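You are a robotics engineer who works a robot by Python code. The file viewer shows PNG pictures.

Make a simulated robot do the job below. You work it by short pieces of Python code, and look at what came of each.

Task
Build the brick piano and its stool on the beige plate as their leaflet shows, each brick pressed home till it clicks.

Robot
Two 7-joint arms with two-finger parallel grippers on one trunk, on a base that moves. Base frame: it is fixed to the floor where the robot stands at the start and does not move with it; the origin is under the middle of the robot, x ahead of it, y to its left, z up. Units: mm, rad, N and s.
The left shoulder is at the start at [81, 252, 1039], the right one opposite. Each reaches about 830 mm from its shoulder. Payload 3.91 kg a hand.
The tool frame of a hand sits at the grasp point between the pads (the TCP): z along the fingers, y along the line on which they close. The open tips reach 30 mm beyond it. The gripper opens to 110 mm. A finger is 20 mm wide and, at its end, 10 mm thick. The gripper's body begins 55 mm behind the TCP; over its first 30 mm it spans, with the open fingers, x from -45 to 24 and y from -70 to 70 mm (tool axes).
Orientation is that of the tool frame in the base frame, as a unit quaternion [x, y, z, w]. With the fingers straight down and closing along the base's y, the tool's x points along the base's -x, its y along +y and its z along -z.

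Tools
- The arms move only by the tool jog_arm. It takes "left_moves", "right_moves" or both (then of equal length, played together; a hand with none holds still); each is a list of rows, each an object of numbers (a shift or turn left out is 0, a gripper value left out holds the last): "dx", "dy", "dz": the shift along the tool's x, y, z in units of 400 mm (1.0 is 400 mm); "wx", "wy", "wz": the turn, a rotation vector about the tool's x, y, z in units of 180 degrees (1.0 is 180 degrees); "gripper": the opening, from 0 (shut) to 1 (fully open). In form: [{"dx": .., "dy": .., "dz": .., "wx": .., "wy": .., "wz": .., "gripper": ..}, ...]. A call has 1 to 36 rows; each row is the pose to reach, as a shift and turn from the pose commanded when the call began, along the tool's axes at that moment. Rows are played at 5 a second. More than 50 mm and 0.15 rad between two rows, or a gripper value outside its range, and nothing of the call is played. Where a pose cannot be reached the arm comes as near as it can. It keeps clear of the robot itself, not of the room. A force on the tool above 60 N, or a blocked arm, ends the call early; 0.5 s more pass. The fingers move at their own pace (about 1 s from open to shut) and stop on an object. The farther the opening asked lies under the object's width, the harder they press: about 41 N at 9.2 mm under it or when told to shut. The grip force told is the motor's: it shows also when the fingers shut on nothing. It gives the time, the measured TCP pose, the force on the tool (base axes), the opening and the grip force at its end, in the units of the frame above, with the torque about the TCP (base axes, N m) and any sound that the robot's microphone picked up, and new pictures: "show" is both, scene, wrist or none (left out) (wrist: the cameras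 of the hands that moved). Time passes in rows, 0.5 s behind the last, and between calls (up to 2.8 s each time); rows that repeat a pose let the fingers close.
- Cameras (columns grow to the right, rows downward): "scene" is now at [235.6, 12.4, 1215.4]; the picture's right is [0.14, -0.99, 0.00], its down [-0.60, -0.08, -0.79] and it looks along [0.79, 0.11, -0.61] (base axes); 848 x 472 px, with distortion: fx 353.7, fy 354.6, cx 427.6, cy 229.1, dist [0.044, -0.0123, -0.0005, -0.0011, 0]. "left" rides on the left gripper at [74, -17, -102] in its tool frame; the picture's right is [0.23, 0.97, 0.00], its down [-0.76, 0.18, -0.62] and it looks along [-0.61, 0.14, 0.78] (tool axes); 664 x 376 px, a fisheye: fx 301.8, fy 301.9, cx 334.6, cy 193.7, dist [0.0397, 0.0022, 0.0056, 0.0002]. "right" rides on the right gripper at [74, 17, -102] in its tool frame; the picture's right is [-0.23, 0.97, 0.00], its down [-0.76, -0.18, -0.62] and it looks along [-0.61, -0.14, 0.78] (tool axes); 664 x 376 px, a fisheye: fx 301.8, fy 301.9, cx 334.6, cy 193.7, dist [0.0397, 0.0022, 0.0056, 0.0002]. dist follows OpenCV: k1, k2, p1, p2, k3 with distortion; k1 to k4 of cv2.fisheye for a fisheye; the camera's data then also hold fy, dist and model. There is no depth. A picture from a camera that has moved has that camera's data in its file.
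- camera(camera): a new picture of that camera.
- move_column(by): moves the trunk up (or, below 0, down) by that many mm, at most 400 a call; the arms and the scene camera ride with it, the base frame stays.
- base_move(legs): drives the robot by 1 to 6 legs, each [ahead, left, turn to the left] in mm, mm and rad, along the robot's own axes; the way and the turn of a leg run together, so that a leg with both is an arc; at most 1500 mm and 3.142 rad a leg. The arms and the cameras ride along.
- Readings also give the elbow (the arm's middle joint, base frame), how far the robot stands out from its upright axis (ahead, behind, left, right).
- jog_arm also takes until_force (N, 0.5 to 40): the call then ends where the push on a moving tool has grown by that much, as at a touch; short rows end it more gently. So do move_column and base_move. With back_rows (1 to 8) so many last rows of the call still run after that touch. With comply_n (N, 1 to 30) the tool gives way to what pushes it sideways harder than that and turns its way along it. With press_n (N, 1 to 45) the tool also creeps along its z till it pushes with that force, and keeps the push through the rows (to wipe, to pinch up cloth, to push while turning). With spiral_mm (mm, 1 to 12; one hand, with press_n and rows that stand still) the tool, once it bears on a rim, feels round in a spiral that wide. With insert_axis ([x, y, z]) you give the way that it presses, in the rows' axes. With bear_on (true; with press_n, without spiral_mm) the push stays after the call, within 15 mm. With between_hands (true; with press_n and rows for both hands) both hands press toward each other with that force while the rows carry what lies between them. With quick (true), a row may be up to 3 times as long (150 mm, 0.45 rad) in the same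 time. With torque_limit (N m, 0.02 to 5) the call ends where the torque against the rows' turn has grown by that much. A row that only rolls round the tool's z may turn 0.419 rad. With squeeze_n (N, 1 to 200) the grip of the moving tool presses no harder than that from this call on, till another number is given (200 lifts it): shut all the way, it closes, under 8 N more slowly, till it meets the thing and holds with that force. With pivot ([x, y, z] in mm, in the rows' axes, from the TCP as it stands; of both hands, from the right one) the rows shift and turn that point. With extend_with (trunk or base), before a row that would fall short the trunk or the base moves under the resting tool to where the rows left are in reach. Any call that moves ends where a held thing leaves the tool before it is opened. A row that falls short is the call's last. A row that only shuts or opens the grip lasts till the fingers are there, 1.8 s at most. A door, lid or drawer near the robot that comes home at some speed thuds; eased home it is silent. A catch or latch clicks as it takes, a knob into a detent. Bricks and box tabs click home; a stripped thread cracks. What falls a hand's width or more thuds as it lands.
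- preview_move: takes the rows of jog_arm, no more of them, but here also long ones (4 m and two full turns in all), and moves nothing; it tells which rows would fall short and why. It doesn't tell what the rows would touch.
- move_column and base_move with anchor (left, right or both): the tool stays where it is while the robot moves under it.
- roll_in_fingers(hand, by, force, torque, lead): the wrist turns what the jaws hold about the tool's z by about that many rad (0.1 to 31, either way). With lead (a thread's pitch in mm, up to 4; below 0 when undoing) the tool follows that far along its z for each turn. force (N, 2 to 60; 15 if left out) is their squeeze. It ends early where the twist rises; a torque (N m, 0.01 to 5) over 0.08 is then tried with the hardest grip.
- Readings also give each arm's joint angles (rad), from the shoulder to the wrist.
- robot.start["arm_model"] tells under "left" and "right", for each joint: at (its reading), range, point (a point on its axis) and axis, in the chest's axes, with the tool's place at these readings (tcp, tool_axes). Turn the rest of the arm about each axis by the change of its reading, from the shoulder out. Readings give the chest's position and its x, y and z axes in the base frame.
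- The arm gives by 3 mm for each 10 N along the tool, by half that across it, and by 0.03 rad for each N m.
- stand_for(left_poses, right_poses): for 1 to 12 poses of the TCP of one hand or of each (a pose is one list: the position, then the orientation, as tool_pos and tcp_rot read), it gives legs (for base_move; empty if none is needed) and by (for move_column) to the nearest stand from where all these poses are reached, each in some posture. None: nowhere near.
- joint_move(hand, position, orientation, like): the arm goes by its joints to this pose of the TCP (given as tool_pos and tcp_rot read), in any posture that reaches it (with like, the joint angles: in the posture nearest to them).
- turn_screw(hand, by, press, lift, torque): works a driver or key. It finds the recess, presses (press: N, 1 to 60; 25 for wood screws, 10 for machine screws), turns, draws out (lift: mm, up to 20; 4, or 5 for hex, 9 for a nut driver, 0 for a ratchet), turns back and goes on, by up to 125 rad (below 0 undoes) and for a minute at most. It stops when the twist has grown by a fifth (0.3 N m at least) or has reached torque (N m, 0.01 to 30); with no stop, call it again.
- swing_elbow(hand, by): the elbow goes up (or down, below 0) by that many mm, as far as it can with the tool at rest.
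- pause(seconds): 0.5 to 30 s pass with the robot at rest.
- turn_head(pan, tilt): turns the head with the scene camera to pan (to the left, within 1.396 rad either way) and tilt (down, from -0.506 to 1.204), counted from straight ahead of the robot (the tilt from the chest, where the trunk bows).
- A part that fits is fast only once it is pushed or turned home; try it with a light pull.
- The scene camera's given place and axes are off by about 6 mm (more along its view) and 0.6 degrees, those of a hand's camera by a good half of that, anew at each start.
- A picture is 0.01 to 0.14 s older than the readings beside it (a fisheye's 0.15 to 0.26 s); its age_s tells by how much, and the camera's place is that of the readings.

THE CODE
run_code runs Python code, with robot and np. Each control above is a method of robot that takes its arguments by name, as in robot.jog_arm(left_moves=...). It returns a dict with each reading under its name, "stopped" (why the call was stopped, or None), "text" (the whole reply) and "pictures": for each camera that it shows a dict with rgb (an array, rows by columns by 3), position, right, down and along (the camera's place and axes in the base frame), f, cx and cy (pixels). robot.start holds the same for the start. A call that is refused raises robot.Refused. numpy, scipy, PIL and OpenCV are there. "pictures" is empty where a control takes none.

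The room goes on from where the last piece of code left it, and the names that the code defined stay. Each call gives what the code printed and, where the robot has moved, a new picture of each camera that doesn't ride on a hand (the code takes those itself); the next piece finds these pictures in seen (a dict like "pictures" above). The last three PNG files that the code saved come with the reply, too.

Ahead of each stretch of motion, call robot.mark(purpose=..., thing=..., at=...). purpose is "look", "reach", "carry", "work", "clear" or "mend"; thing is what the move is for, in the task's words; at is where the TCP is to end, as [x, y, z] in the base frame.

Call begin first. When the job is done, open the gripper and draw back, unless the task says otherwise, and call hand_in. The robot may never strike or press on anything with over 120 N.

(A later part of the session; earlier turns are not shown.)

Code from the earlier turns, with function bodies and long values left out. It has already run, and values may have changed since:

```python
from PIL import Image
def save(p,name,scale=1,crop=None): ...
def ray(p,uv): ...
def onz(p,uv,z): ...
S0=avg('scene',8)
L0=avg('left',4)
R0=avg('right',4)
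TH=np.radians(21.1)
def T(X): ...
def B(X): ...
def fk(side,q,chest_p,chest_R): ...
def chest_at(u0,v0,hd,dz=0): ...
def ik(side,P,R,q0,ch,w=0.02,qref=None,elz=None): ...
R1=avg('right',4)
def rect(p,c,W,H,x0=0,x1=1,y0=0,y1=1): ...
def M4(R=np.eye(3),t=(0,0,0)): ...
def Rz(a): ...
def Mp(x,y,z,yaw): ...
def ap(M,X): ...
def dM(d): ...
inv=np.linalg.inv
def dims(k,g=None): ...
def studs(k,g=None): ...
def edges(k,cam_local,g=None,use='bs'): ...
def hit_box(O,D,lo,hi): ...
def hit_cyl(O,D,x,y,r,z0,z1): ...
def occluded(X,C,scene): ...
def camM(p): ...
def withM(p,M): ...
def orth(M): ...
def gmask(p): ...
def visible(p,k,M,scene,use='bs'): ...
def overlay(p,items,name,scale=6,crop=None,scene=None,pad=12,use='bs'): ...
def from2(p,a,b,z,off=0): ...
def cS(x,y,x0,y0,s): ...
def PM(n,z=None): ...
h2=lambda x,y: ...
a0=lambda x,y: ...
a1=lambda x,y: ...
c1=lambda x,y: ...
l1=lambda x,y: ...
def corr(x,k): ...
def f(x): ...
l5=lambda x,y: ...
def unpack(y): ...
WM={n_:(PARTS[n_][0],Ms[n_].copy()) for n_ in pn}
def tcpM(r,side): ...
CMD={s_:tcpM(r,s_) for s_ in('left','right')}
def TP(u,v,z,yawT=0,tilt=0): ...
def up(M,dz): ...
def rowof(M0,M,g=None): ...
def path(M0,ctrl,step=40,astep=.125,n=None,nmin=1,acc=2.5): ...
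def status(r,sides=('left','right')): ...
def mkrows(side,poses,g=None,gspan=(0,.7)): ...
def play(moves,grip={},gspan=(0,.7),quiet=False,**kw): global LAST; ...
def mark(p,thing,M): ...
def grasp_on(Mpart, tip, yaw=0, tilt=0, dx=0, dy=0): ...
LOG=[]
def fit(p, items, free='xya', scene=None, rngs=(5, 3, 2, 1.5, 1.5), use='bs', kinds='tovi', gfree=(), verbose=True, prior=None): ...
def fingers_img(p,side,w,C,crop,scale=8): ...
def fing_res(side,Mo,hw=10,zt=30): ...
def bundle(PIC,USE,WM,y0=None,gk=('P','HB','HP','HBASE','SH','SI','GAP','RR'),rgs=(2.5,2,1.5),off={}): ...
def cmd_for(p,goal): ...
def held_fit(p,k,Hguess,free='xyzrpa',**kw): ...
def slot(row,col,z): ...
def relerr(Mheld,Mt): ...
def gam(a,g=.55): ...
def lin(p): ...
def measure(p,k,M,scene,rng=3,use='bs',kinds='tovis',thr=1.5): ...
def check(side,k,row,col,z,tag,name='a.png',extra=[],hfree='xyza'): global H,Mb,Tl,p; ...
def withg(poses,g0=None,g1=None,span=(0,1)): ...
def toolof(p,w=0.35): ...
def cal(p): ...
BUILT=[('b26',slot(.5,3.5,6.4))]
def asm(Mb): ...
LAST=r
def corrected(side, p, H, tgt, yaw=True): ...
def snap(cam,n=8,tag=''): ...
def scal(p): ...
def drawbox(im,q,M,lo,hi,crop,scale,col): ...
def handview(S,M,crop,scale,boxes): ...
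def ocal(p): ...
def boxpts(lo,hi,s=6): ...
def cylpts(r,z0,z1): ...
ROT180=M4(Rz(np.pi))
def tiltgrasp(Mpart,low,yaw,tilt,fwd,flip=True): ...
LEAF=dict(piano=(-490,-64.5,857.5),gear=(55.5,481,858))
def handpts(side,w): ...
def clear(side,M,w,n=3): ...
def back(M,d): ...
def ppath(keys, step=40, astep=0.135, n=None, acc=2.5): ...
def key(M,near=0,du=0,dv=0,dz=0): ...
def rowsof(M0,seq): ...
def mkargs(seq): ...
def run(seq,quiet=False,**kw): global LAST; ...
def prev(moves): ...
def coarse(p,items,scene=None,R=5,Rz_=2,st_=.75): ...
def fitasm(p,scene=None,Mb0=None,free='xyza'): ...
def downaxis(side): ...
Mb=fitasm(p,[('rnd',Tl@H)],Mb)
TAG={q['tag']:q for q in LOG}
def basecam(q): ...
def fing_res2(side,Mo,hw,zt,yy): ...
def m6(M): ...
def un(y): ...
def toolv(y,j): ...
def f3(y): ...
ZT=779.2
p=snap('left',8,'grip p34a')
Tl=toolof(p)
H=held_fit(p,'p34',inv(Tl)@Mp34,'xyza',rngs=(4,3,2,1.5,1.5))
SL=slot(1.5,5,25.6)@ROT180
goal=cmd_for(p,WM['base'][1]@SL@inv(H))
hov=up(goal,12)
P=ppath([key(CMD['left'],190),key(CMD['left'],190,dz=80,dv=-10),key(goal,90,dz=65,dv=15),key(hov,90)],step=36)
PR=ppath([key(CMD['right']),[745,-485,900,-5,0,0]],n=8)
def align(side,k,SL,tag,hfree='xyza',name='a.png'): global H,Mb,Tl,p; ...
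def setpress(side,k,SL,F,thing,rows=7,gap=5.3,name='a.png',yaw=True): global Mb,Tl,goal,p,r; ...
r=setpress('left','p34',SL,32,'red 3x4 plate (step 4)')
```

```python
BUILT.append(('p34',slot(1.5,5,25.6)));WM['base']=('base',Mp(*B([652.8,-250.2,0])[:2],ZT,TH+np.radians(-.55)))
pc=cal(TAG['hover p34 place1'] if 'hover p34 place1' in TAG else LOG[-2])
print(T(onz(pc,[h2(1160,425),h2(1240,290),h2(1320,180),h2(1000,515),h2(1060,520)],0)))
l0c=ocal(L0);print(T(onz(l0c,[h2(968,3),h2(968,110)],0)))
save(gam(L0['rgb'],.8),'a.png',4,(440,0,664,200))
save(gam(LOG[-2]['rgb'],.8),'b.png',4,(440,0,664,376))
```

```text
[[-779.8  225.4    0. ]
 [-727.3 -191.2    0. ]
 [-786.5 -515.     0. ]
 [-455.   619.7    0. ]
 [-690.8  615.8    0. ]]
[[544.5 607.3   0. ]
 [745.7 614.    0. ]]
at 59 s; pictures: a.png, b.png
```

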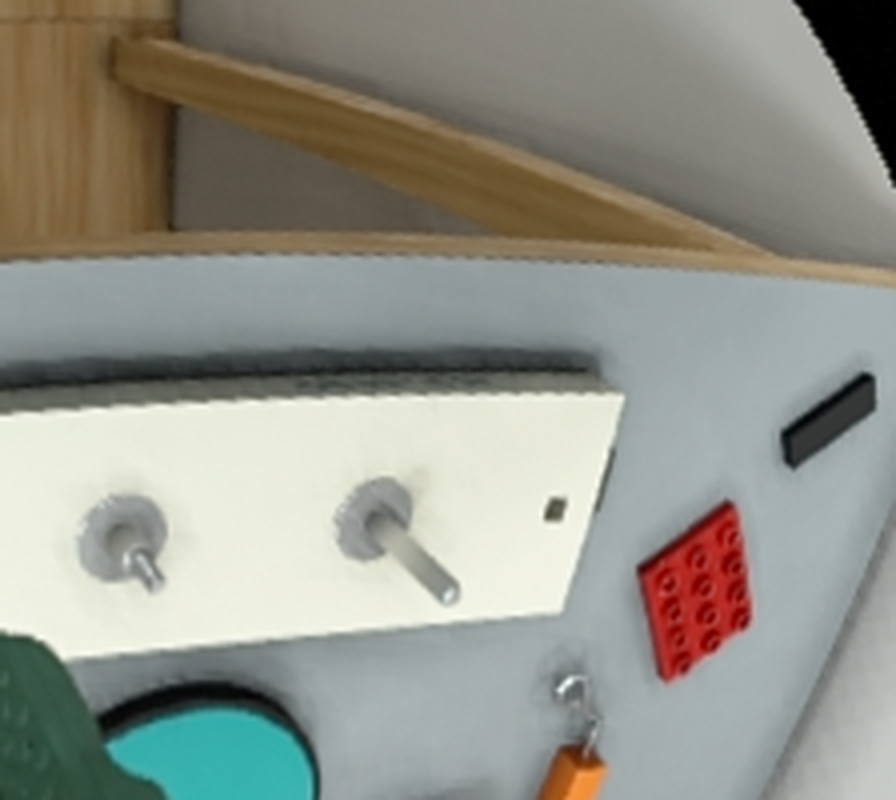

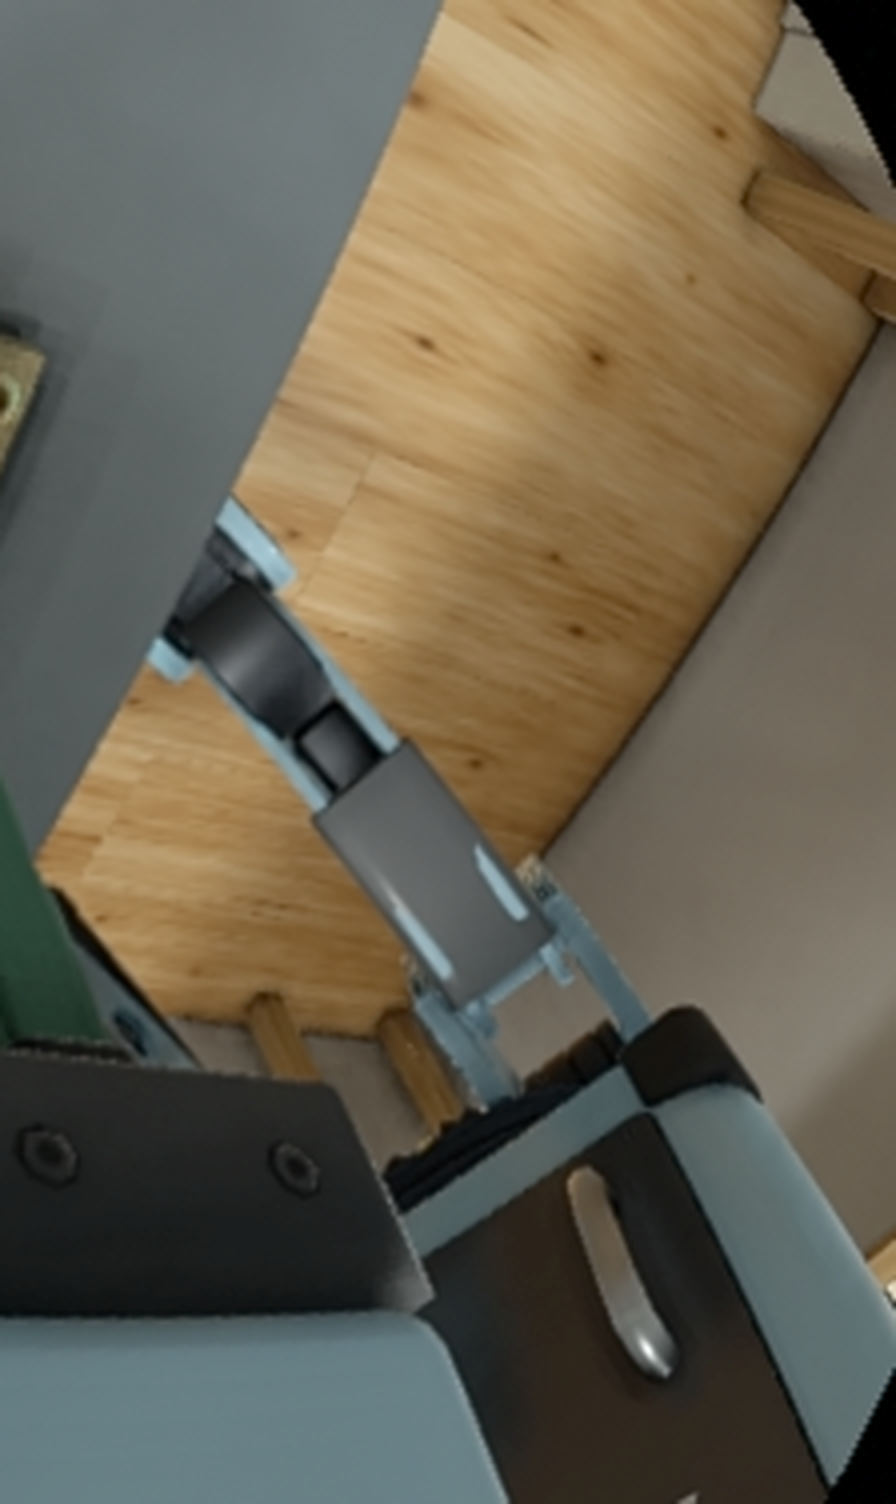

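```python
print('right wall',T(onz(ocal(S0),[(520,333),(545,385),(590,470)],0)),T(onz(ocal(R0),[h2(665,240),h2(612,172),h2(530,72)],0)),'table right edge',T(onz(ocal(R1),[h2(262,120),h2(430,305),h2(610,482)],ZT)))
l0c=ocal(L0)
for n_,guess in(('p34b',None),('t3',None)):
    M=WM[n_][1].copy();M[2,3]=ZT
    if n_=='t3':
        m,a=from2(l0c,cS(413,272,544,45,8),cS(578,152,544,45,8),ZT+6.4,-np.pi/2)
        ends=onz(l0c,[l5(590,315),l5(692,243)],ZT+6.4);d=ends[1]-ends[0];M=Mp(*ends.mean(0)[:2],ZT,np.arctan2(d[1],d[0])-np.pi/2)
        best=None
        for da in(-20,-10,0,10): 
            M2=fit(l0c,[('t3',coarse(l0c,[('t3',M@Mp(0,0,0,np.radians(da)))],R=8,Rz_=0,st_=1))],'xya',rngs=(3,2,1.5));print(T(M2[:3,3]),np.degrees(np.arctan2(M2[1,0],M2[0,0])-TH))
            if da==0: Mt3=M2
        WM['t3']=('t3',Mt3)
    else:
        M=fit(l0c,[('p34',coarse(l0c,[('p34',M)],R=8,Rz_=0,st_=1))],'xya',rngs=(3,2,1.5));WM[n_]=('p34',M);print(T(M[:3,3]),np.degrees(np.arctan2(M[1,0],M[0,0])-TH))
overlay(l0c,[WM['p34b'],WM['t3']],'a.png',8)
chn=(np.array([300.7,86.6,1050.3]),np.array(LAST['chest axes']).T)
for dv in(0,-35):
    ch=(chn[0]+B([0,dv,0]),chn[1]);print('dv',dv)
    for s_,M in[('left',TP(687,486,815,125.7)),('left',TP(615,530,815,40)),('left',TP(650,400,930,120)),('left',TP(668,-227,837,90)),('right',TP(770,-420,885,5)),('right',TP(770,-322,812,15)),('right',TP(645,-250,845,0)),('right',TP(613,-250,825,0)),('right',TP(609,-140,820,27))]:
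        q0=np.array(LAST[s_+'_joint angles']);q0[6]=0 if s_=='left' else -2
        if T(M[:3,3])[1]>300: q0[:3]=[1.9,1.6,-1.4]
        q,e,er,pts=ik(s_,M[:3,3],M[:3,:3],q0,ch,w=0.003,elz=1010);print(s_,T(M[:3,3]),T(pts[3]).round(),q.round(2).tolist(),round(e,1))
```

```text
right wall [[ 993.5 -627.2    0. ]
 [ 774.  -619.1    0. ]
 [ 510.3 -621.1    0. ]] [[ 829.8 -632.9    0. ]
 [ 650.9 -634.5    0. ]
 [ 402.9 -639.     0. ]] table right edge [[ 564.4 -601.8  779.2]
 [ 740.2 -605.8  779.2]
 [ 956.8 -607.9  779.2]]
fit d [1.56, 0.77, 0.0] [0.0, 0.0, -0.22] n 242 med 0.2 {}
[685.5 483.2 779.2] 35.10711764734379
38.7 fit d [-1.52, -2.13, 0.0] [0.0, 0.0, 5.11] n 81 med 0.39 {}
[609.1 526.6 779.2] 15.71619544758589
fit d [0.71, -0.58, 0.0] [0.0, 0.0, 10.92] n 103 med 0.05 {}
[613.  528.  779.2] 31.524845272270387
fit d [-0.48, 2.28, 0.0] [0.0, 0.0, 0.93] n 103 med 0.05 {}
[613.  528.  779.2] 31.534432276372367
fit d [2.16, 2.39, 0.0] [0.0, 0.0, -9.07] n 103 med 0.05 {}
[613.  528.  779.2] 31.538452576135963
dv 0
left [687. 486. 815.] [ 382.  533. 1010.] [2.31, 2.14, -1.75, 2.01, -1.67, 1.56, -0.7] 0.0
left [615. 530. 815.] [ 307.  516. 1010.] [2.27, 2.37, -1.7, 2.05, -1.67, 1.56, -2.39] 0.0
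left [650. 400. 930.] [ 395.  534. 1010.] [2.39, 2.1, -1.41, 2.3, -1.41, 1.92, -0.46] 0.0
left [ 668. -227.  837.] [ 725.   76. 1010.] [2.06, 0.07, -1.5, 1.56, -1.66, 1.64, 0.28] 0.0
right [ 770. -420.  885.] [ 479. -498. 1010.] [2.03, 0.48, -1.22, 1.25, -1.78, 1.8, -2.87] 0.0
right [ 770. -322.  812.] [ 501. -472. 1010.] [2.06, 0.38, -1.53, 1.35, -1.66, 1.55, -2.8] 0.0
right [ 645. -250.  845.] [ 472. -505. 1010.] [2.05, 0.51, -1.46, 1.95, -1.64, 1.66, -2.07] 0.0
right [ 613. -250.  825.] [ 459. -517. 1010.] [2.05, 0.57, -1.53, 2.08, -1.66, 1.6, -2.0] 0.0
right [ 609. -140.  820.] [ 525. -437. 1010.] [2.07, 0.25, -1.58, 2.01, -1.66, 1.58, -2.22] 0.0
dv -35
left [687. 486. 815.] [ 379.  498. 1010.] [2.31, 2.15, -1.74, 1.91, -1.66, 1.56, -0.81] 0.0
left [615. 530. 815.] [ 310.  482. 1010.] [2.27, 2.36, -1.69, 1.93, -1.66, 1.56, -2.5] 0.0
left [650. 400. 930.] [ 379.  498. 1010.] [2.37, 2.15, -1.4, 2.22, -1.45, 1.92, -0.6] 0.0
left [ 668. -227.  837.] [ 737.   73. 1010.] [2.06, 0.17, -1.5, 1.7, -1.66, 1.63, 0.32] 0.0
right [ 770. -420.  885.] [ 487. -524. 1010.] [2.03, 0.44, -1.24, 1.3, -1.76, 1.8, -2.78] 0.0
right [ 770. -322.  812.] [ 512. -491. 1010.] [2.06, 0.32, -1.54, 1.37, -1.66, 1.55, -2.72] 0.0
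right [ 645. -250.  845.] [ 493. -517. 1010.] [2.05, 0.42, -1.47, 1.94, -1.64, 1.66, -1.99] 0.0
right [ 613. -250.  825.] [ 482. -529. 1010.] [2.06, 0.47, -1.54, 2.06, -1.66, 1.6, -1.91] 0.0
right [ 609. -140.  820.] [ 541. -441. 1010.] [2.07, 0.15, -1.58, 1.96, -1.66, 1.58, -2.17] 0.0
at 59 s; pictures: a.png
```

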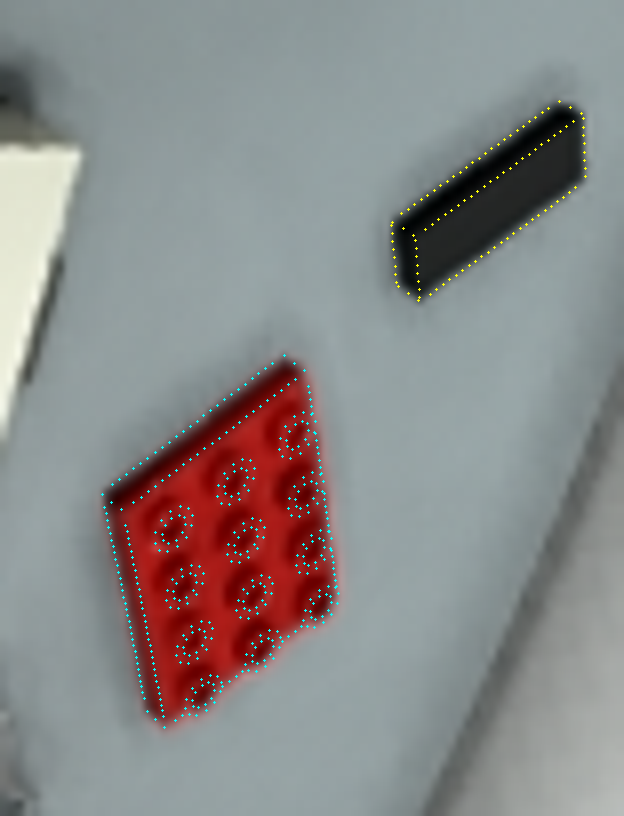

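```python
def unload(side,r,k=2.35,keep=2.0):
    F=r[side+'_contact_force'][2];CMD[side]=up(CMD[side],-F/k);return up(CMD[side],(F-keep)/k)
U=unload('left',LAST)
mark('clear','red 3x4 plate (step 4)',up(U,60))
r=run({'left':[(U,None),(U,0.66)]})
P=ppath([key(U,90),key(U,90,dz=80),[660,-100,935,100,0,0],[655,60,935,110,0,0]],step=42)
PR=ppath([key(CMD['right']),[770,-385,885,5,0,0]],n=6)
g5=grasp_on(WM['p34b'][1],1.1,90);print(key(g5,120))
mark('reach','second red 3x4 plate (step 4)',g5)
r=run({'left':withg(P,.66,.7),'right':[(CMD['right'],None)]*5+withg(PR)})
def sidestep(du,dv):
    global LAST
    a=LAST;d=B([du,dv,0]);r=robot.base_move(legs=[[float(d[0]),float(d[1]),0]]);LAST=r
    print(a['robot x, y, heading'],r['robot x, y, heading'],r['chest axes'],a['chest axes'])
    A=np.array([a[s_+'_tool_pos'] for s_ in CMD]+[a['chest position']]);Bq=np.array([r[s_+'_tool_pos'] for s_ in CMD]+[r['chest position']])
    dh=np.arctan2(r['chest axes'][1][1],r['chest axes'][1][0])-np.arctan2(a['chest axes'][1][1],a['chest axes'][1][0]);print('dh',dh,T(Bq-A))
    R_=Rz(dh);t=(Bq-A@R_.T).mean(0);t[2]=0
    for s_ in CMD: CMD[s_]=M4(R_,t)@CMD[s_]
    status(r);return r
r=sidestep(0,-35)
```

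```text
t 59.3 stopped: None
left T [ 668.2 -273.9  833.7] vs cmd [-0.7  0.3 -3. ] [-0.03, -0.21, -0.17] F [-0.3  0.6 -0.3] tq [-0.02, 0.0, 0.02] w 72.4 gf 0.0 elbow [ 701.   28. 1012.] q [2.06, -0.09, -1.5, 1.34, -1.69, 1.63, 0.21]
  >> left joints allow a turn about the tool's z of: [3.142, -2.793]
  stands out [684.0, 316.0, 312.0, 495.0] chest [299.6, 87.2, 1050.6]
[np.float64(685.4557703110985), np.float64(483.17719143082144), np.float64(810.3000000000001), np.float64(125.10711764734378), np.float64(0.0), np.float64(8.537736462515939e-07)]
t 62.1 stopped: None
left T [654.5  58.5 930.7] vs cmd [-0.5 -1.5 -4.3] [0.36, -0.04, -0.13] F [-0.1 -0.4 -0.6] tq [-0.01, 0.0, -0.02] w 76.7 gf 0.0 elbow [ 715.  354. 1054.] q [2.17, 0.92, -1.28, 2.4, -1.34, 1.77, 0.65]
right T [ 768.9 -384.1  884.3] vs cmd [-1.1  0.9 -0.7] [0.22, 0.05, 0.22] F [0.3 0.2 0.1] tq [0.02, 0.03, -0.01] w 109.9 gf 0.0 elbow [ 480. -497. 1047.] q [2.17, 0.47, -1.5, 1.3, -1.58, 1.65, -2.76]
  >> left joints allow a turn about the tool's z of: [3.665, -2.443]
  >> right joints allow a turn about the tool's z of: [5.76, -0.175]
  stands out [671.0, 315.0, 570.0, 446.0] chest [299.6, 86.7, 1052.6]
[238.1, 86.5, 0.007] [250.7, 53.6, 0.002] [[0.834, 0.0027, -0.5518], [-0.003, 1.0, 0.0003], [0.5518, 0.0014, 0.834]] [[0.8341, 0.0025, -0.5516], [-0.003, 1.0, 0.0], [0.5516, 0.0016, 0.8341]]
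dh 0.0 [[ -0.4 -34.6   0.6]
 [  1.1 -36.4  -1.2]
 [  0.6 -34.9  -1.3]]
t 63.4 stopped: None
left T [654.2  23.9 931.3] vs cmd [-1.2 -0.8 -3.7] [0.36, -0.04, -0.13] F [ 0.9 -0.1 -0.2] tq [-0.01, 0.01, 0.0] w 76.7 gf 0.0 elbow [ 716.  318. 1055.] q [2.17, 0.92, -1.28, 2.4, -1.34, 1.77, 0.65]
right T [ 769.9 -420.6  883.1] vs cmd [-0.5 -0.2 -1.9] [0.22, 0.05, 0.22] F [-0.2  0.2  0.5] tq [-0.02, 0.0, 0.0] w 109.9 gf 0.1 elbow [ 484. -530. 1049.] q [2.17, 0.47, -1.5, 1.3, -1.58, 1.65, -2.76]
  stands out [671.0, 315.0, 570.0, 447.0] chest [312.7, 54.3, 1051.3]
at 63 s; pictures: scene
```

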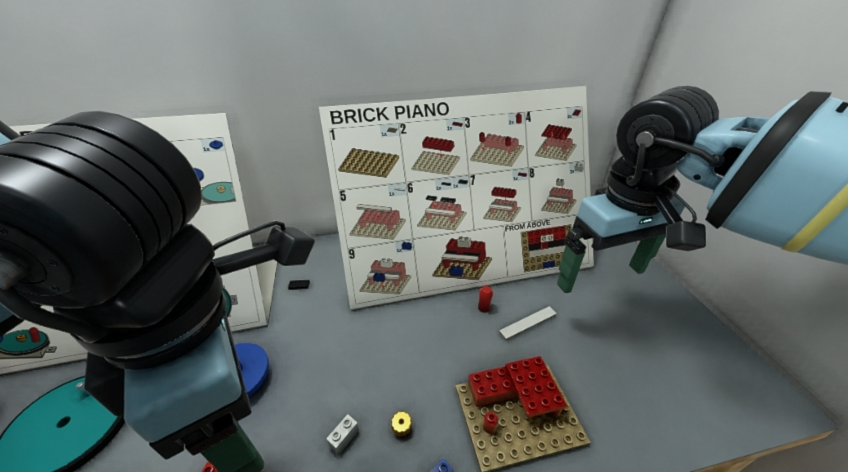

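```python
CMD['left']=M4(t=B([-.8,-.8,-3.8]))@CMD['left'];CMD['right']=M4(t=B([-.4,.2,-1.2]))@CMD['right']
h5=up(g5,30)
P=ppath([key(CMD['left'],110),[715,180,930,116,0,0],[700,380,930,122,0,0],key(h5,120,dz=70),key(h5,120)],step=42)
for M in P: print(T(M[:3,3]),clear('left',M,76,2))
prev({'left':P+[g5]})
```

```text
[660.3  38.9 931.1] [('fing-bhub', 94.2), ('fing-bgear', 97.5)]
[671.1  69.1 930.9] [('fing-bhub', 84.1), ('fing-bgear', 94.1)]
[683.2 107.3 930.6] [('fing-bhub', 85.0), ('fing-bgear', 94.1)]
[693.6 146.  930.4] [('fing-teal', 90.1), ('fing-ax2', 98.5)]
[701.7 185.3 930.2] [('fing-ax2', 77.4), ('fing-teal', 89.0)]
[706.9 225.1 930.1] [('fing-ax2', 68.5), ('fing-teal', 88.9)]
[708.2 265.1 930. ] [('fing-ax1', 67.9), ('fing-pink', 73.6)]
[705.6 305.1 929.8] [('fing-ax1', 49.8), ('fing-pink', 50.1)]
[702.2 345.1 928.8] [('fing-pink', 37.3), ('fing-ax1', 52.1)]
[698.3 384.9 926.3] [('fing-pink', 43.3), ('fing-ax1', 67.4)]
[693.7 424.4 921.4] [('fing-pink', 68.4), ('fing-board', 88.2)]
[688.6 460.7 906.5] [('fing-board', 78.6), ('wrist-wallL', 82.4)]
[685.9 479.8 872.1] [('fing-board', 61.1), ('wrist-wallL', 63.2)]
[685.5 483.  848.3] [('fing-board', 52.4), ('wrist-wallL', 60.0)]
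[685.5 483.2 840.3] [('fing-board', 50.9), ('wrist-wallL', 59.8)]
16 rows; every row is in reach
at 63 s; pictures: scene
```

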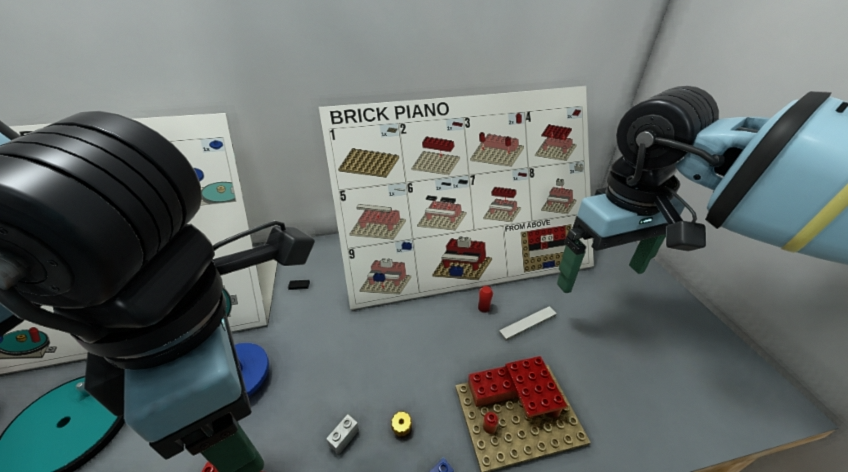

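```python
r=run({'left':withg(P,.7,.68)+[(h5,None)]*2})
p=snap('left',8,'hover p34b');save(p,'l.png',2);pc=cal(p)
Mp34=fit(pc,[('p34',coarse(pc,[WM['p34b']],R=8,Rz_=2,st_=1))],'xyza',rngs=(3,2,1.5,1.5));print(T(Mp34[:3,3]))
M=WM['t3'][1].copy();M[2,3]=Mp34[2,3];M=fit(pc,[('t3',coarse(pc,[('t3',M)],R=8,Rz_=0,st_=1))],'xya',rngs=(3,2,1.5,1.5));print(T(M[:3,3]),np.degrees(np.arctan2(M[1,0],M[0,0])-TH));Mt3=M
overlay(pc,[('p34',Mp34),('t3',M)],'a.png',6,pad=20)
```

```text
t 66.8 stopped: None
left T [685.1 484.  841.1] vs cmd [-0.4  0.8  0.8] [0.33, -0.1, -0.08] F [ 0.1 -0.1  0.1] tq [0.05, 0.0, 0.01] w 75.8 gf 0.0 elbow [ 378.  498. 1051.] q [2.08, 2.15, -1.55, 1.94, -1.55, 1.5, -0.81]
  >> left joints allow a turn about the tool's z of: [2.094, -3.665]
  stands out [671.0, 316.0, 702.0, 447.0] chest [314.7, 52.4, 1048.3]
fit d [-0.02, 0.02, -0.45] [0.0, 0.0, 0.08] n 275 med 0.16 {}
[683.8 481.7 778.7]
fit d [-1.76, 0.88, 0.0] [0.0, 0.0, 0.1] n 89 med 0.12 {}
[611.2 525.6 778.7] 31.636598639305767
at 67 s; pictures: scene, l.png, a.png
```

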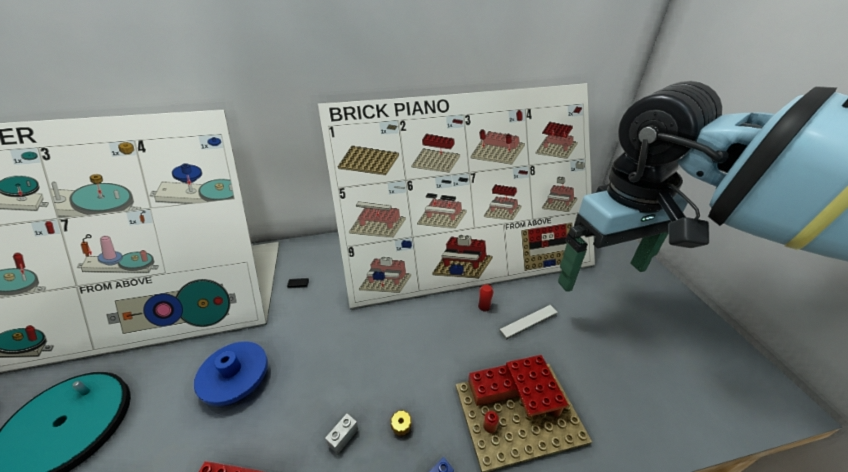

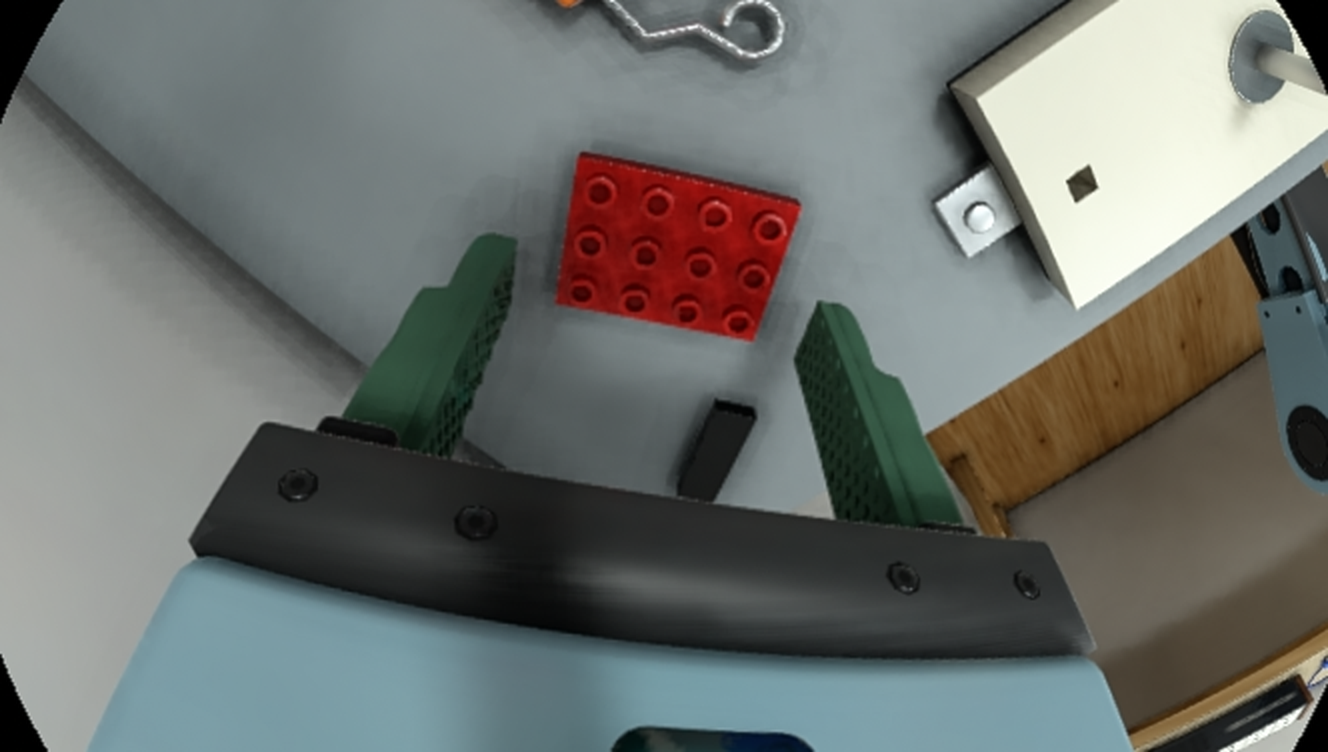

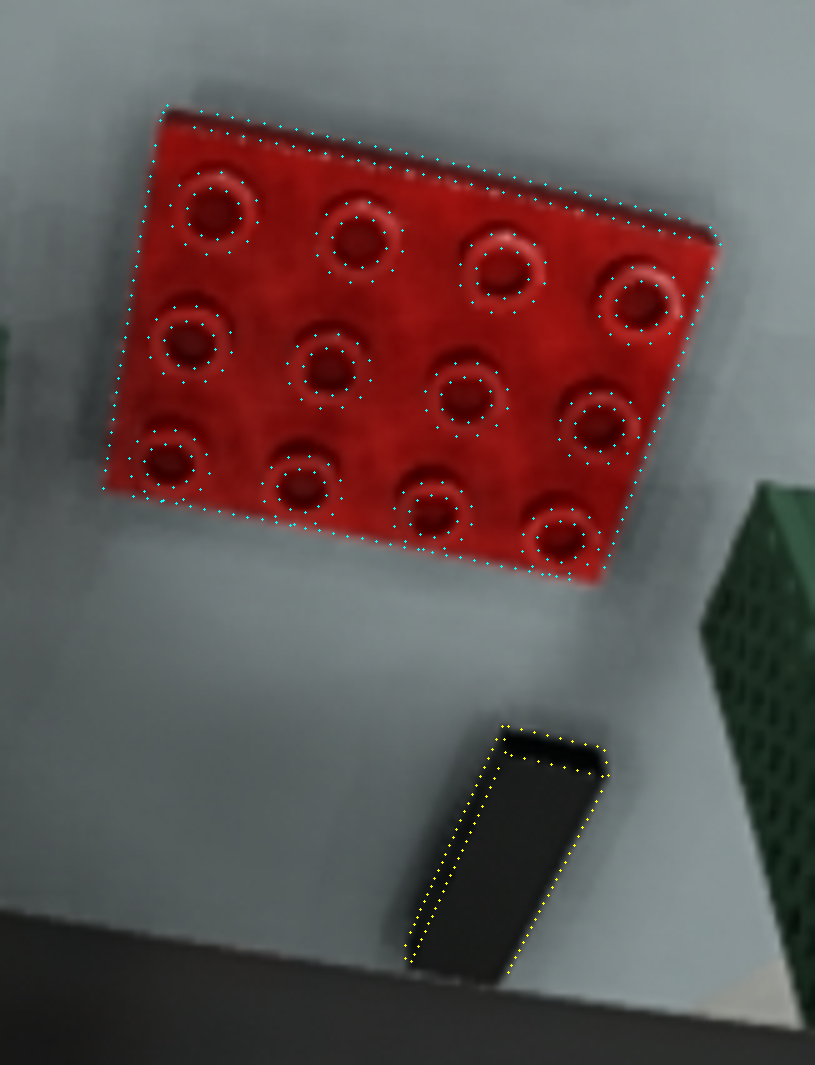

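```python
WM['t3']=('t3',Mt3)
g5=cmd_for(p,grasp_on(Mp34,1.0,90))
r=run({'left':withg(path(CMD['left'],[up(g5,10),g5],step=11),.68,.64,(0,.6))+[(g5,None),(g5,0)]})
p=snap('left',8,'grip p34b');Tl=toolof(p)
H=held_fit(p,'p34',inv(Tl)@Mp34,'xyza',rngs=(4,3,2,1.5,1.5))
assert 61<r['left_width']<65 and abs(H[2,3]-31)<1.6
SL=slot(1.5,2,25.6)
goal=cmd_for(p,WM['base'][1]@SL@inv(H));hov=up(goal,12);print(key(goal,90))
P=ppath([key(CMD['left'],120),key(CMD['left'],120,dz=115),[700,380,935,120,0,0],[720,150,930,108,0,0],[680,-100,915,95,0,0],key(goal,90,dz=65),key(hov,90)],step=44)
print([T(M[:3,3]).round().tolist() for M in P]);print(min((clear('left',M,63,1)[0] for M in P),key=lambda t:t[1]))
prev({'left':P+[goal]})
```

```text
t 69.0 stopped: None
left T [684.7 482.  811.2] vs cmd [1.  0.7 1.7] [0.11, 0.08, 0.13] F [-0.6  1.   2.4] tq [-0.05, 0.01, 0.0] w 62.8 gf 41.0 elbow [ 382.  497. 1050.] q [2.06, 2.14, -1.64, 1.93, -1.57, 1.41, -0.81]
  >> left joints allow a turn about the tool's z of: [2.094, -3.665]
  stands out [671.0, 316.0, 701.0, 447.0] chest [314.6, 52.2, 1048.3]
fit d [0.18, 0.54, -0.56] [0.0, 0.0, 0.05] n 258 med 0.18 {}
 held [-0.54, 0.14, 31.6] [-0.03, -0.12, 89.91]
[np.float64(669.5665356017719), np.float64(-227.51008420430847), np.float64(835.6511956785426), np.float64(89.41032522973967), np.float64(-153.14054659258443), np.float64(0.1283828618108067)]
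[[684.0, 481.0, 826.0], [684.0, 478.0, 860.0], [686.0, 467.0, 900.0], [691.0, 438.0, 928.0], [697.0, 397.0, 932.0], [701.0, 355.0, 933.0], [706.0, 314.0, 933.0], [709.0, 272.0, 933.0], [712.0, 230.0, 932.0], [713.0, 188.0, 930.0], [712.0, 146.0, 929.0], [710.0, 104.0, 927.0], [705.0, 63.0, 925.0], [699.0, 21.0, 922.0], [693.0, -20.0, 920.0], [687.0, -62.0, 917.0], [681.0, -103.0, 914.0], [677.0, -145.0, 910.0], [673.0, -186.0, 903.0], [670.0, -219.0, 880.0], [670.0, -227.0, 856.0], [670.0, -228.0, 848.0]]
('fing-pink', 43.8)
23 rows; every row is in reach
at 69 s; pictures: scene
```

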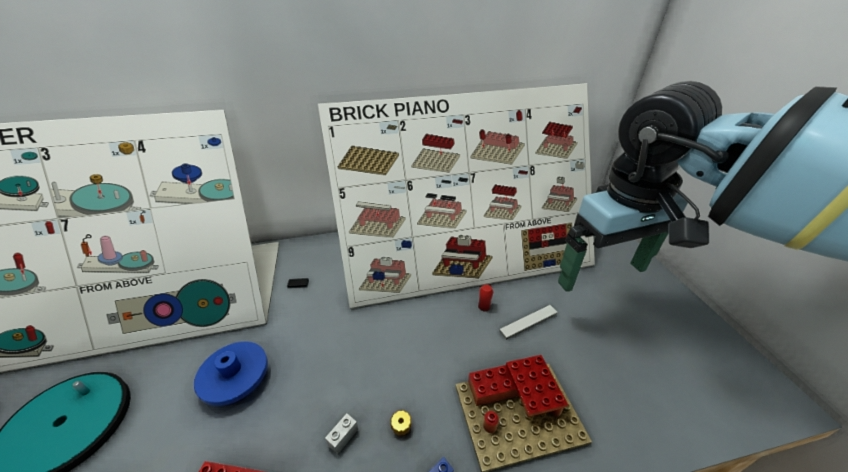

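```python
hov=up(goal,14)
P=ppath([key(CMD['left'],120),key(CMD['left'],120,dz=115),[700,380,935,120,0,0],[720,150,930,108,0,0],[680,-100,915,95,0,0],key(goal,90,dz=65),key(hov,90)],step=44)
mark('carry','second red 3x4 plate (step 4)',goal)
r=run({'left':withg(P)+[(hov,None)]*2})
E=align('left','p34',SL,'hover p34 place2')
```

```text
t 73.9 stopped: None
left T [ 670.  -228.3  850.7] vs cmd [ 0.5 -0.8  1. ] [0.18, 0.03, 0.05] F [ 0.3 -0.4  0.8] tq [-0.03, -0.02, 0.03] w 62.8 gf 40.9 elbow [ 737.   72. 1015.] q [2.08, 0.16, -1.47, 1.7, -1.64, 1.66, 0.31]
  >> left joints allow a turn about the tool's z of: [3.316, -2.618]
  stands out [671.0, 316.0, 331.0, 447.0] chest [314.6, 52.4, 1048.6]
fit d [-0.0, 0.18, -0.17] [0.0, 0.0, -0.03] n 242 med 0.21 {}
 held [-0.72, 0.14, 31.77] [-0.03, -0.12, 89.94]
fit d [0.15, -0.37, 0.27] [0.0, 0.0, 0.21] n 422 med 0.22 {}
 base at [ 652.6 -250.2  779.5] -0.34
fit d [0.04, -0.08, 0.04] [-0.18, -0.08, 0.0] n 424 med 0.23 {}
 held vs slot [1.02, -0.44, 13.25] [0.07, -0.01, -0.21]
 held vs slot [1.03, -0.49, 13.27] [0.25, 0.07, -0.21]
at 74 s; pictures: scene, a.png
```

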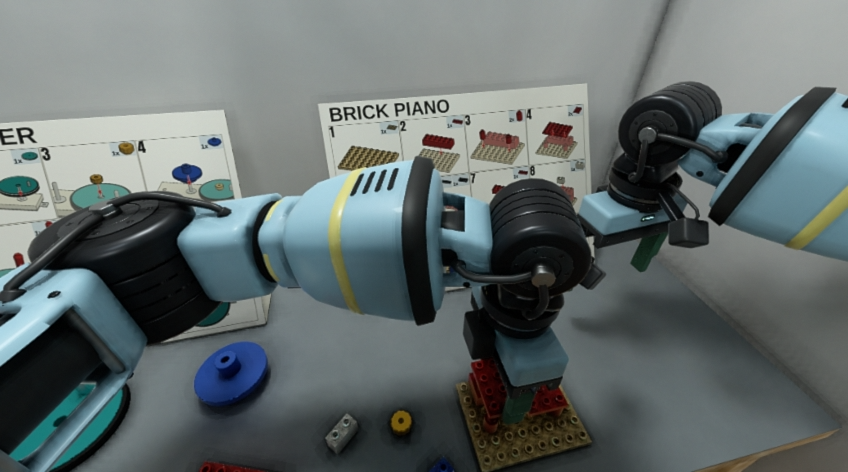

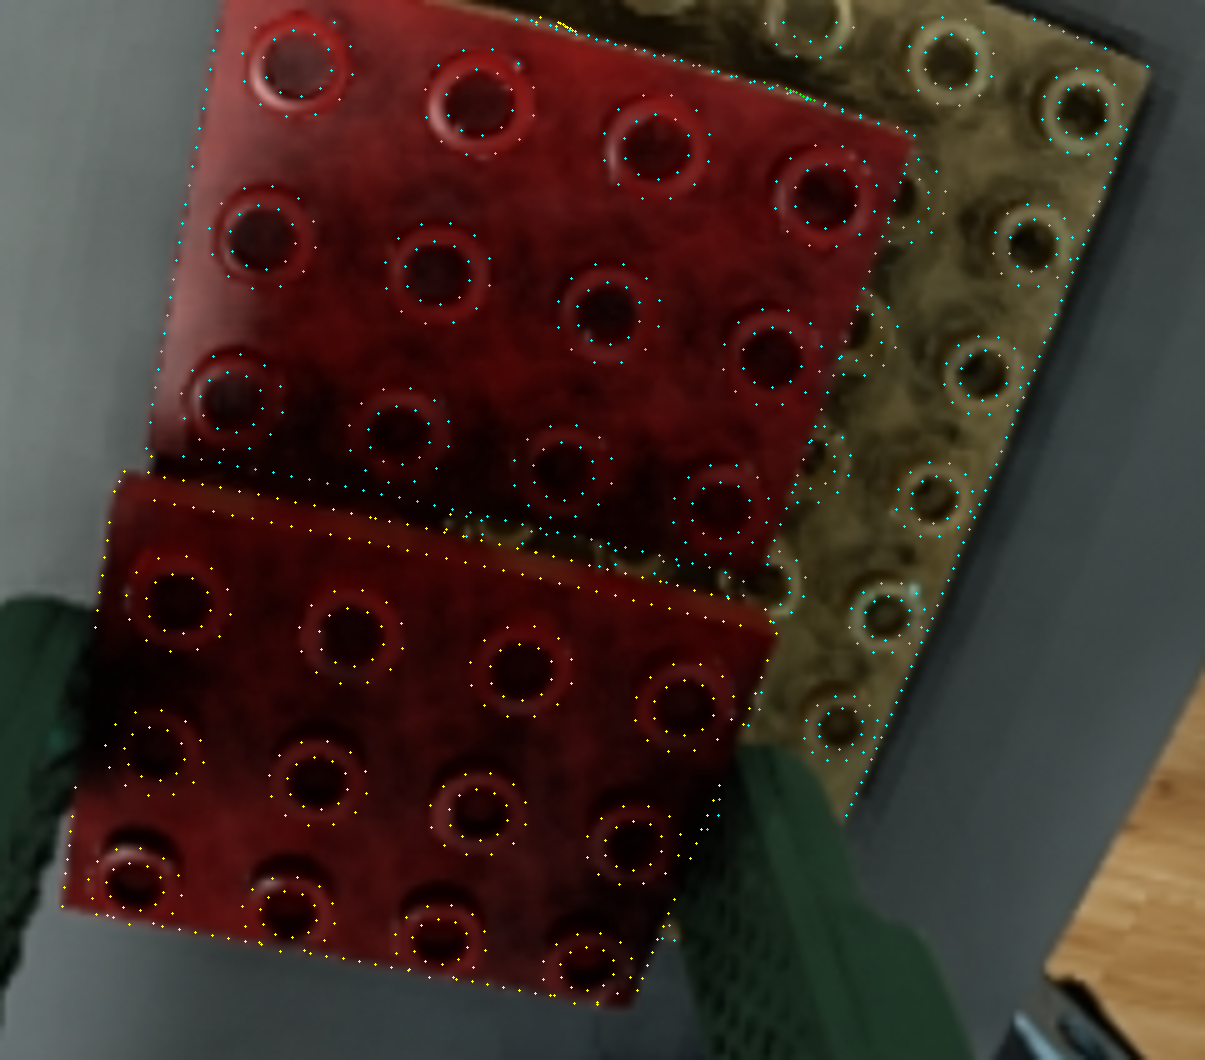

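```python
r=setpress('left','p34',SL@M4(t=(0,.25,0)),32,'second red 3x4 plate (step 4)')
```

```text
t 76.2 stopped: None
left T [ 668.5 -227.7  837.1] vs cmd [-0.  -0.9 -4.6] [0.5, 0.51, 0.2] F [ 0.1  2.2 30.3] tq [0.06, 0.02, 0.04] w 62.8 gf 41.2 elbow [ 737.   76. 1005.] q [2.06, 0.17, -1.49, 1.7, -1.67, 1.64, 0.31]
  >> left joints allow a turn about the tool's z of: [3.316, -2.793]
  >> heard: click
  stands out [670.0, 317.0, 333.0, 446.0] chest [311.7, 54.2, 1048.0]
fit d [0.08, -0.38, 0.71] [0.0, 0.0, -0.08] n 228 med 0.27 {}
 held [-0.35, 0.06, 31.06] [-0.03, -0.12, 90.02]
fit d [-0.07, -0.34, 0.57] [0.0, 0.0, -0.11] n 419 med 0.2 {}
 base at [ 652.8 -250.4  780. ] -0.45
 held vs slot [-0.01, -0.17, -0.17] [-0.1, -0.15, -0.02]
at 76 s; pictures: scene, a.png
```

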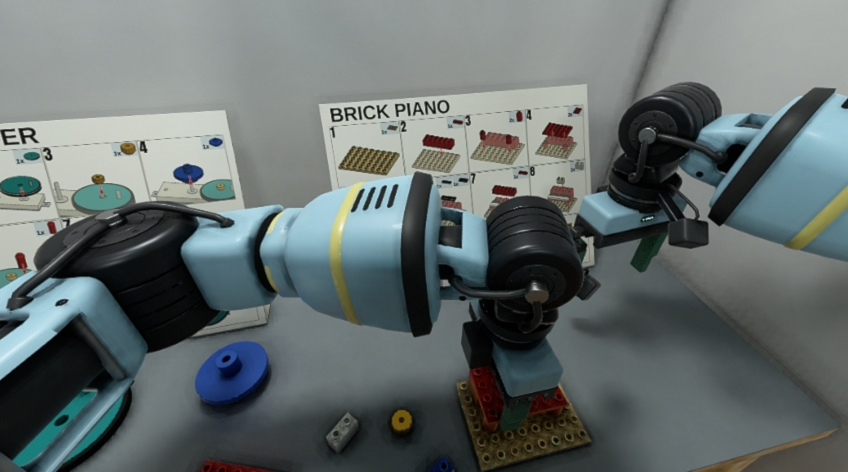

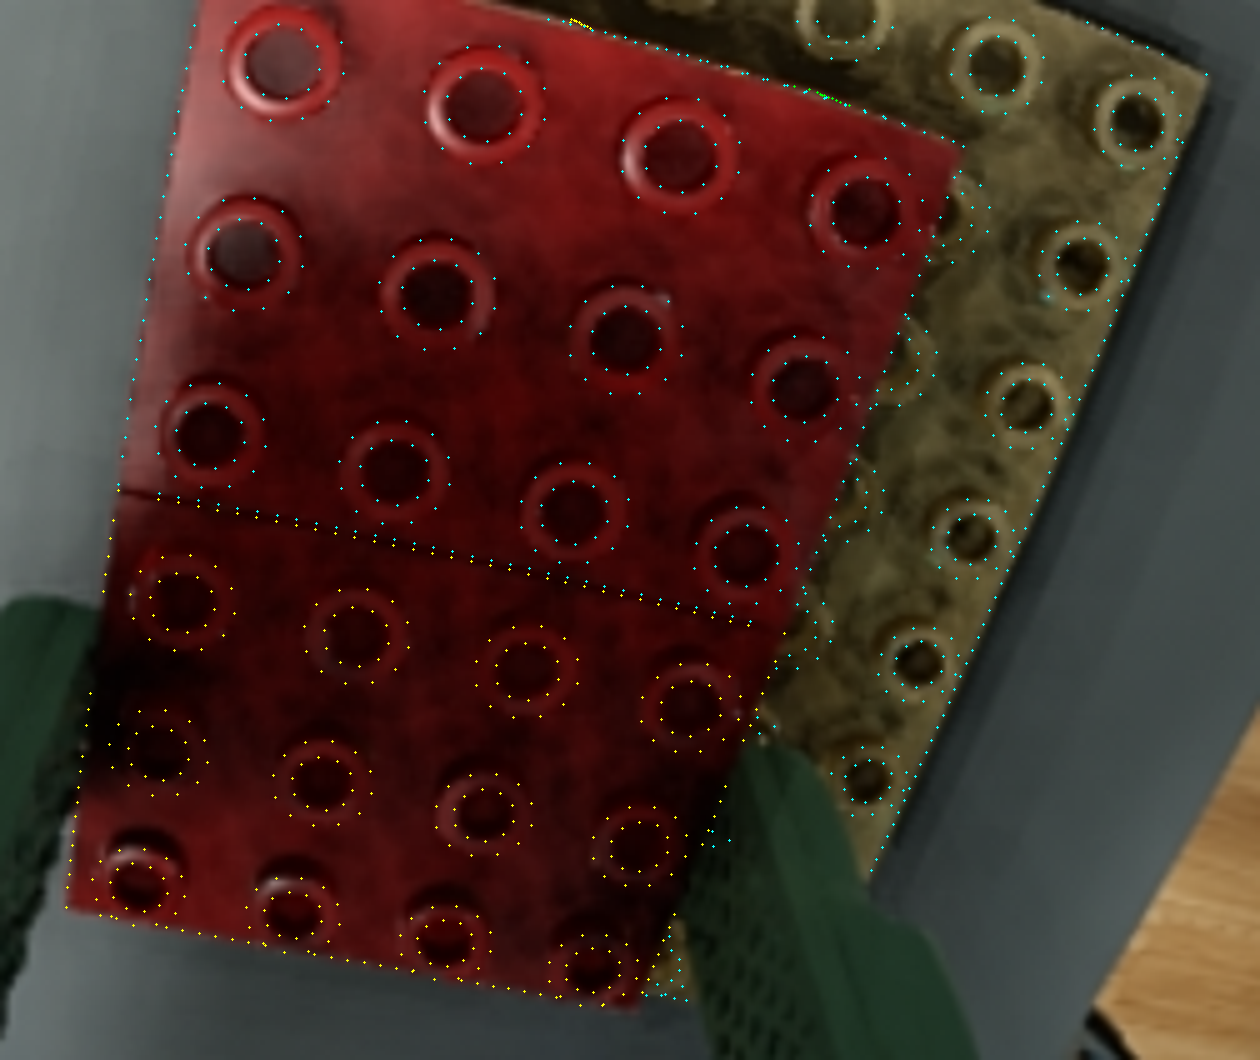

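```python
BUILT.append(('p34',slot(1.5,2,25.6)))
TAG={q['tag']:q for q in LOG}
a=np.hstack([np.array(Image.fromarray(TAG[t]['rgb']).crop((0,0,260,330)).resize((780,990),Image.BICUBIC)) for t in('pre r2','grip r2')]);save(a,'a.png')
for t in('pre r2','grip r2'): print(T(cal(TAG[t])['position']))
```

```text
[889.6   0.1 977.6]
[915.7  -7.7 943.4]
at 76 s; pictures: a.png
```

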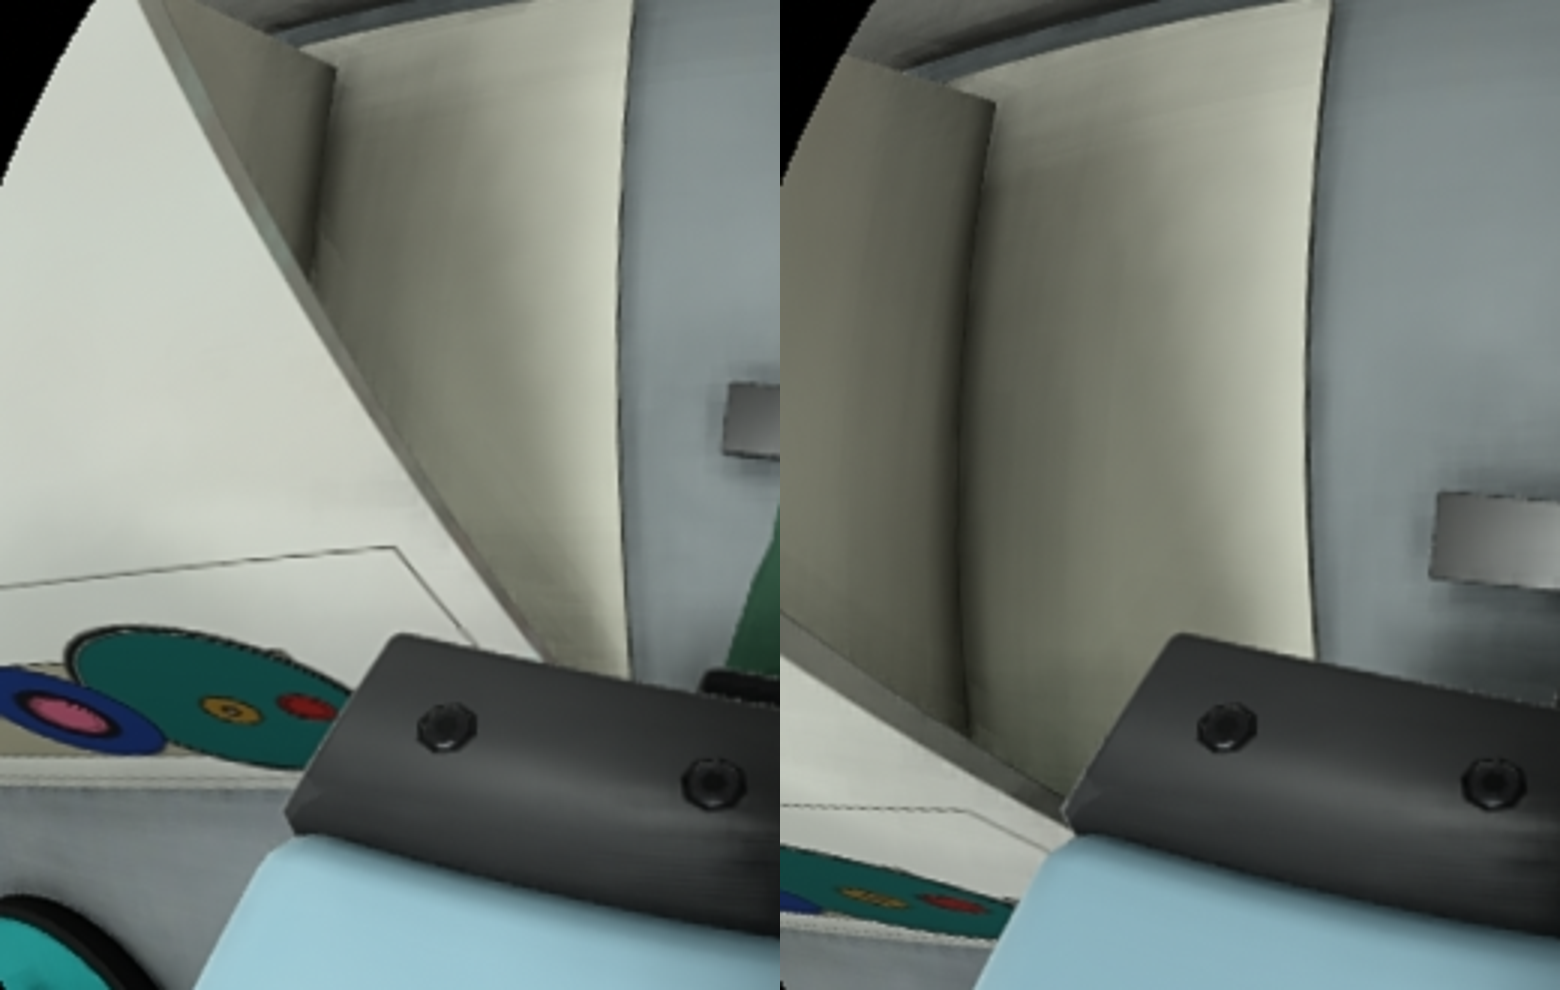

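```python
c3=lambda x,y:cS(x,y,0,0,3)
pa,pb=cal(TAG['pre r2']),cal(TAG['grip r2'])
ra=ray(pa,[c3(137,0),c3(309,290),c3(533,655)]);rb=ray(pb,[c3(0,657),c3(140,740),c3(280,822)])
nb=np.linalg.svd(rb)[2][-1]
X=np.array([pa['position']+d*((pb['position']-pa['position'])@nb)/(d@nb) for d in ra]);print(T(X))
print('foot',T(onz(pb,[c3(549,10),c3(526,400),c3(535,650)],ZT+3)),T(onz(pa,[c3(631,10),c3(617,400),c3(628,670)],ZT+3)))
LEAF['gear']=(55,481,858)
def handpts(side,w):
    sg=-1 if side=='left' else 1
    d=dict(body=boxpts((-24,-57,-100),(24,57,-55),3),conn=boxpts((-46,-20,-105),(-24,20,-65)),ring=cylpts(42,-140,-100),wrist=cylpts(62,-240,-140),cam=boxpts((56,17*sg-24,-130),(98,17*sg+24,-85)))
    d['fing']=np.vstack([boxpts((-10,w/2,5),(10,w/2+10,30),4),boxpts((-10,w/2,-62),(10,w/2+15,5),2)]);d['fing']=np.vstack([d['fing'],d['fing']*[1,-1,1]]);return d
print(T(WM['t2'][1][:3,3]))
for tilt in(42,46,50):
    for dy in(0,-3):
        print(tilt,dy,clear('left',tiltgrasp(WM['t2'][1],1,dy*0,tilt,5)@M4(t=(0,-dy,0)),36-2*dy,4))
```

```text
[[935.2  51.9 931.3]
 [920.3  49.6 906.4]
 [884.7  54.2 839. ]]
foot [[1041.9   55.1  782.2]
 [ 956.6   54.5  782.2]
 [ 910.7   54.6  782.2]] [[1039.4   54.4  782.2]
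 [ 937.2   54.1  782.2]
 [ 878.1   54.6  782.2]]
[928.6  14.2 778.8]
42 0 [('fing-gear', 0.2), ('body-gear', 2.7), ('cam-gear', 11.2), ('conn-bgear', 31.4)]
42 -3 [('fing-gear', 0.2), ('body-gear', 3.2), ('cam-gear', 12.1), ('conn-bgear', 32.0)]
46 0 [('fing-gear', -0.1), ('body-gear', 6.2), ('cam-gear', 20.1), ('conn-bgear', 24.8)]
46 -3 [('fing-gear', -0.1), ('body-gear', 6.6), ('cam-gear', 20.6), ('conn-bgear', 25.5)]
50 0 [('fing-gear', -0.5), ('body-gear', 9.2), ('conn-bgear', 18.1), ('wrist-bhub', 24.6)]
50 -3 [('fing-gear', -0.5), ('body-gear', 9.7), ('conn-bgear', 18.7), ('wrist-bhub', 25.5)]
at 76 s; pictures: none, as the robot has not moved
```

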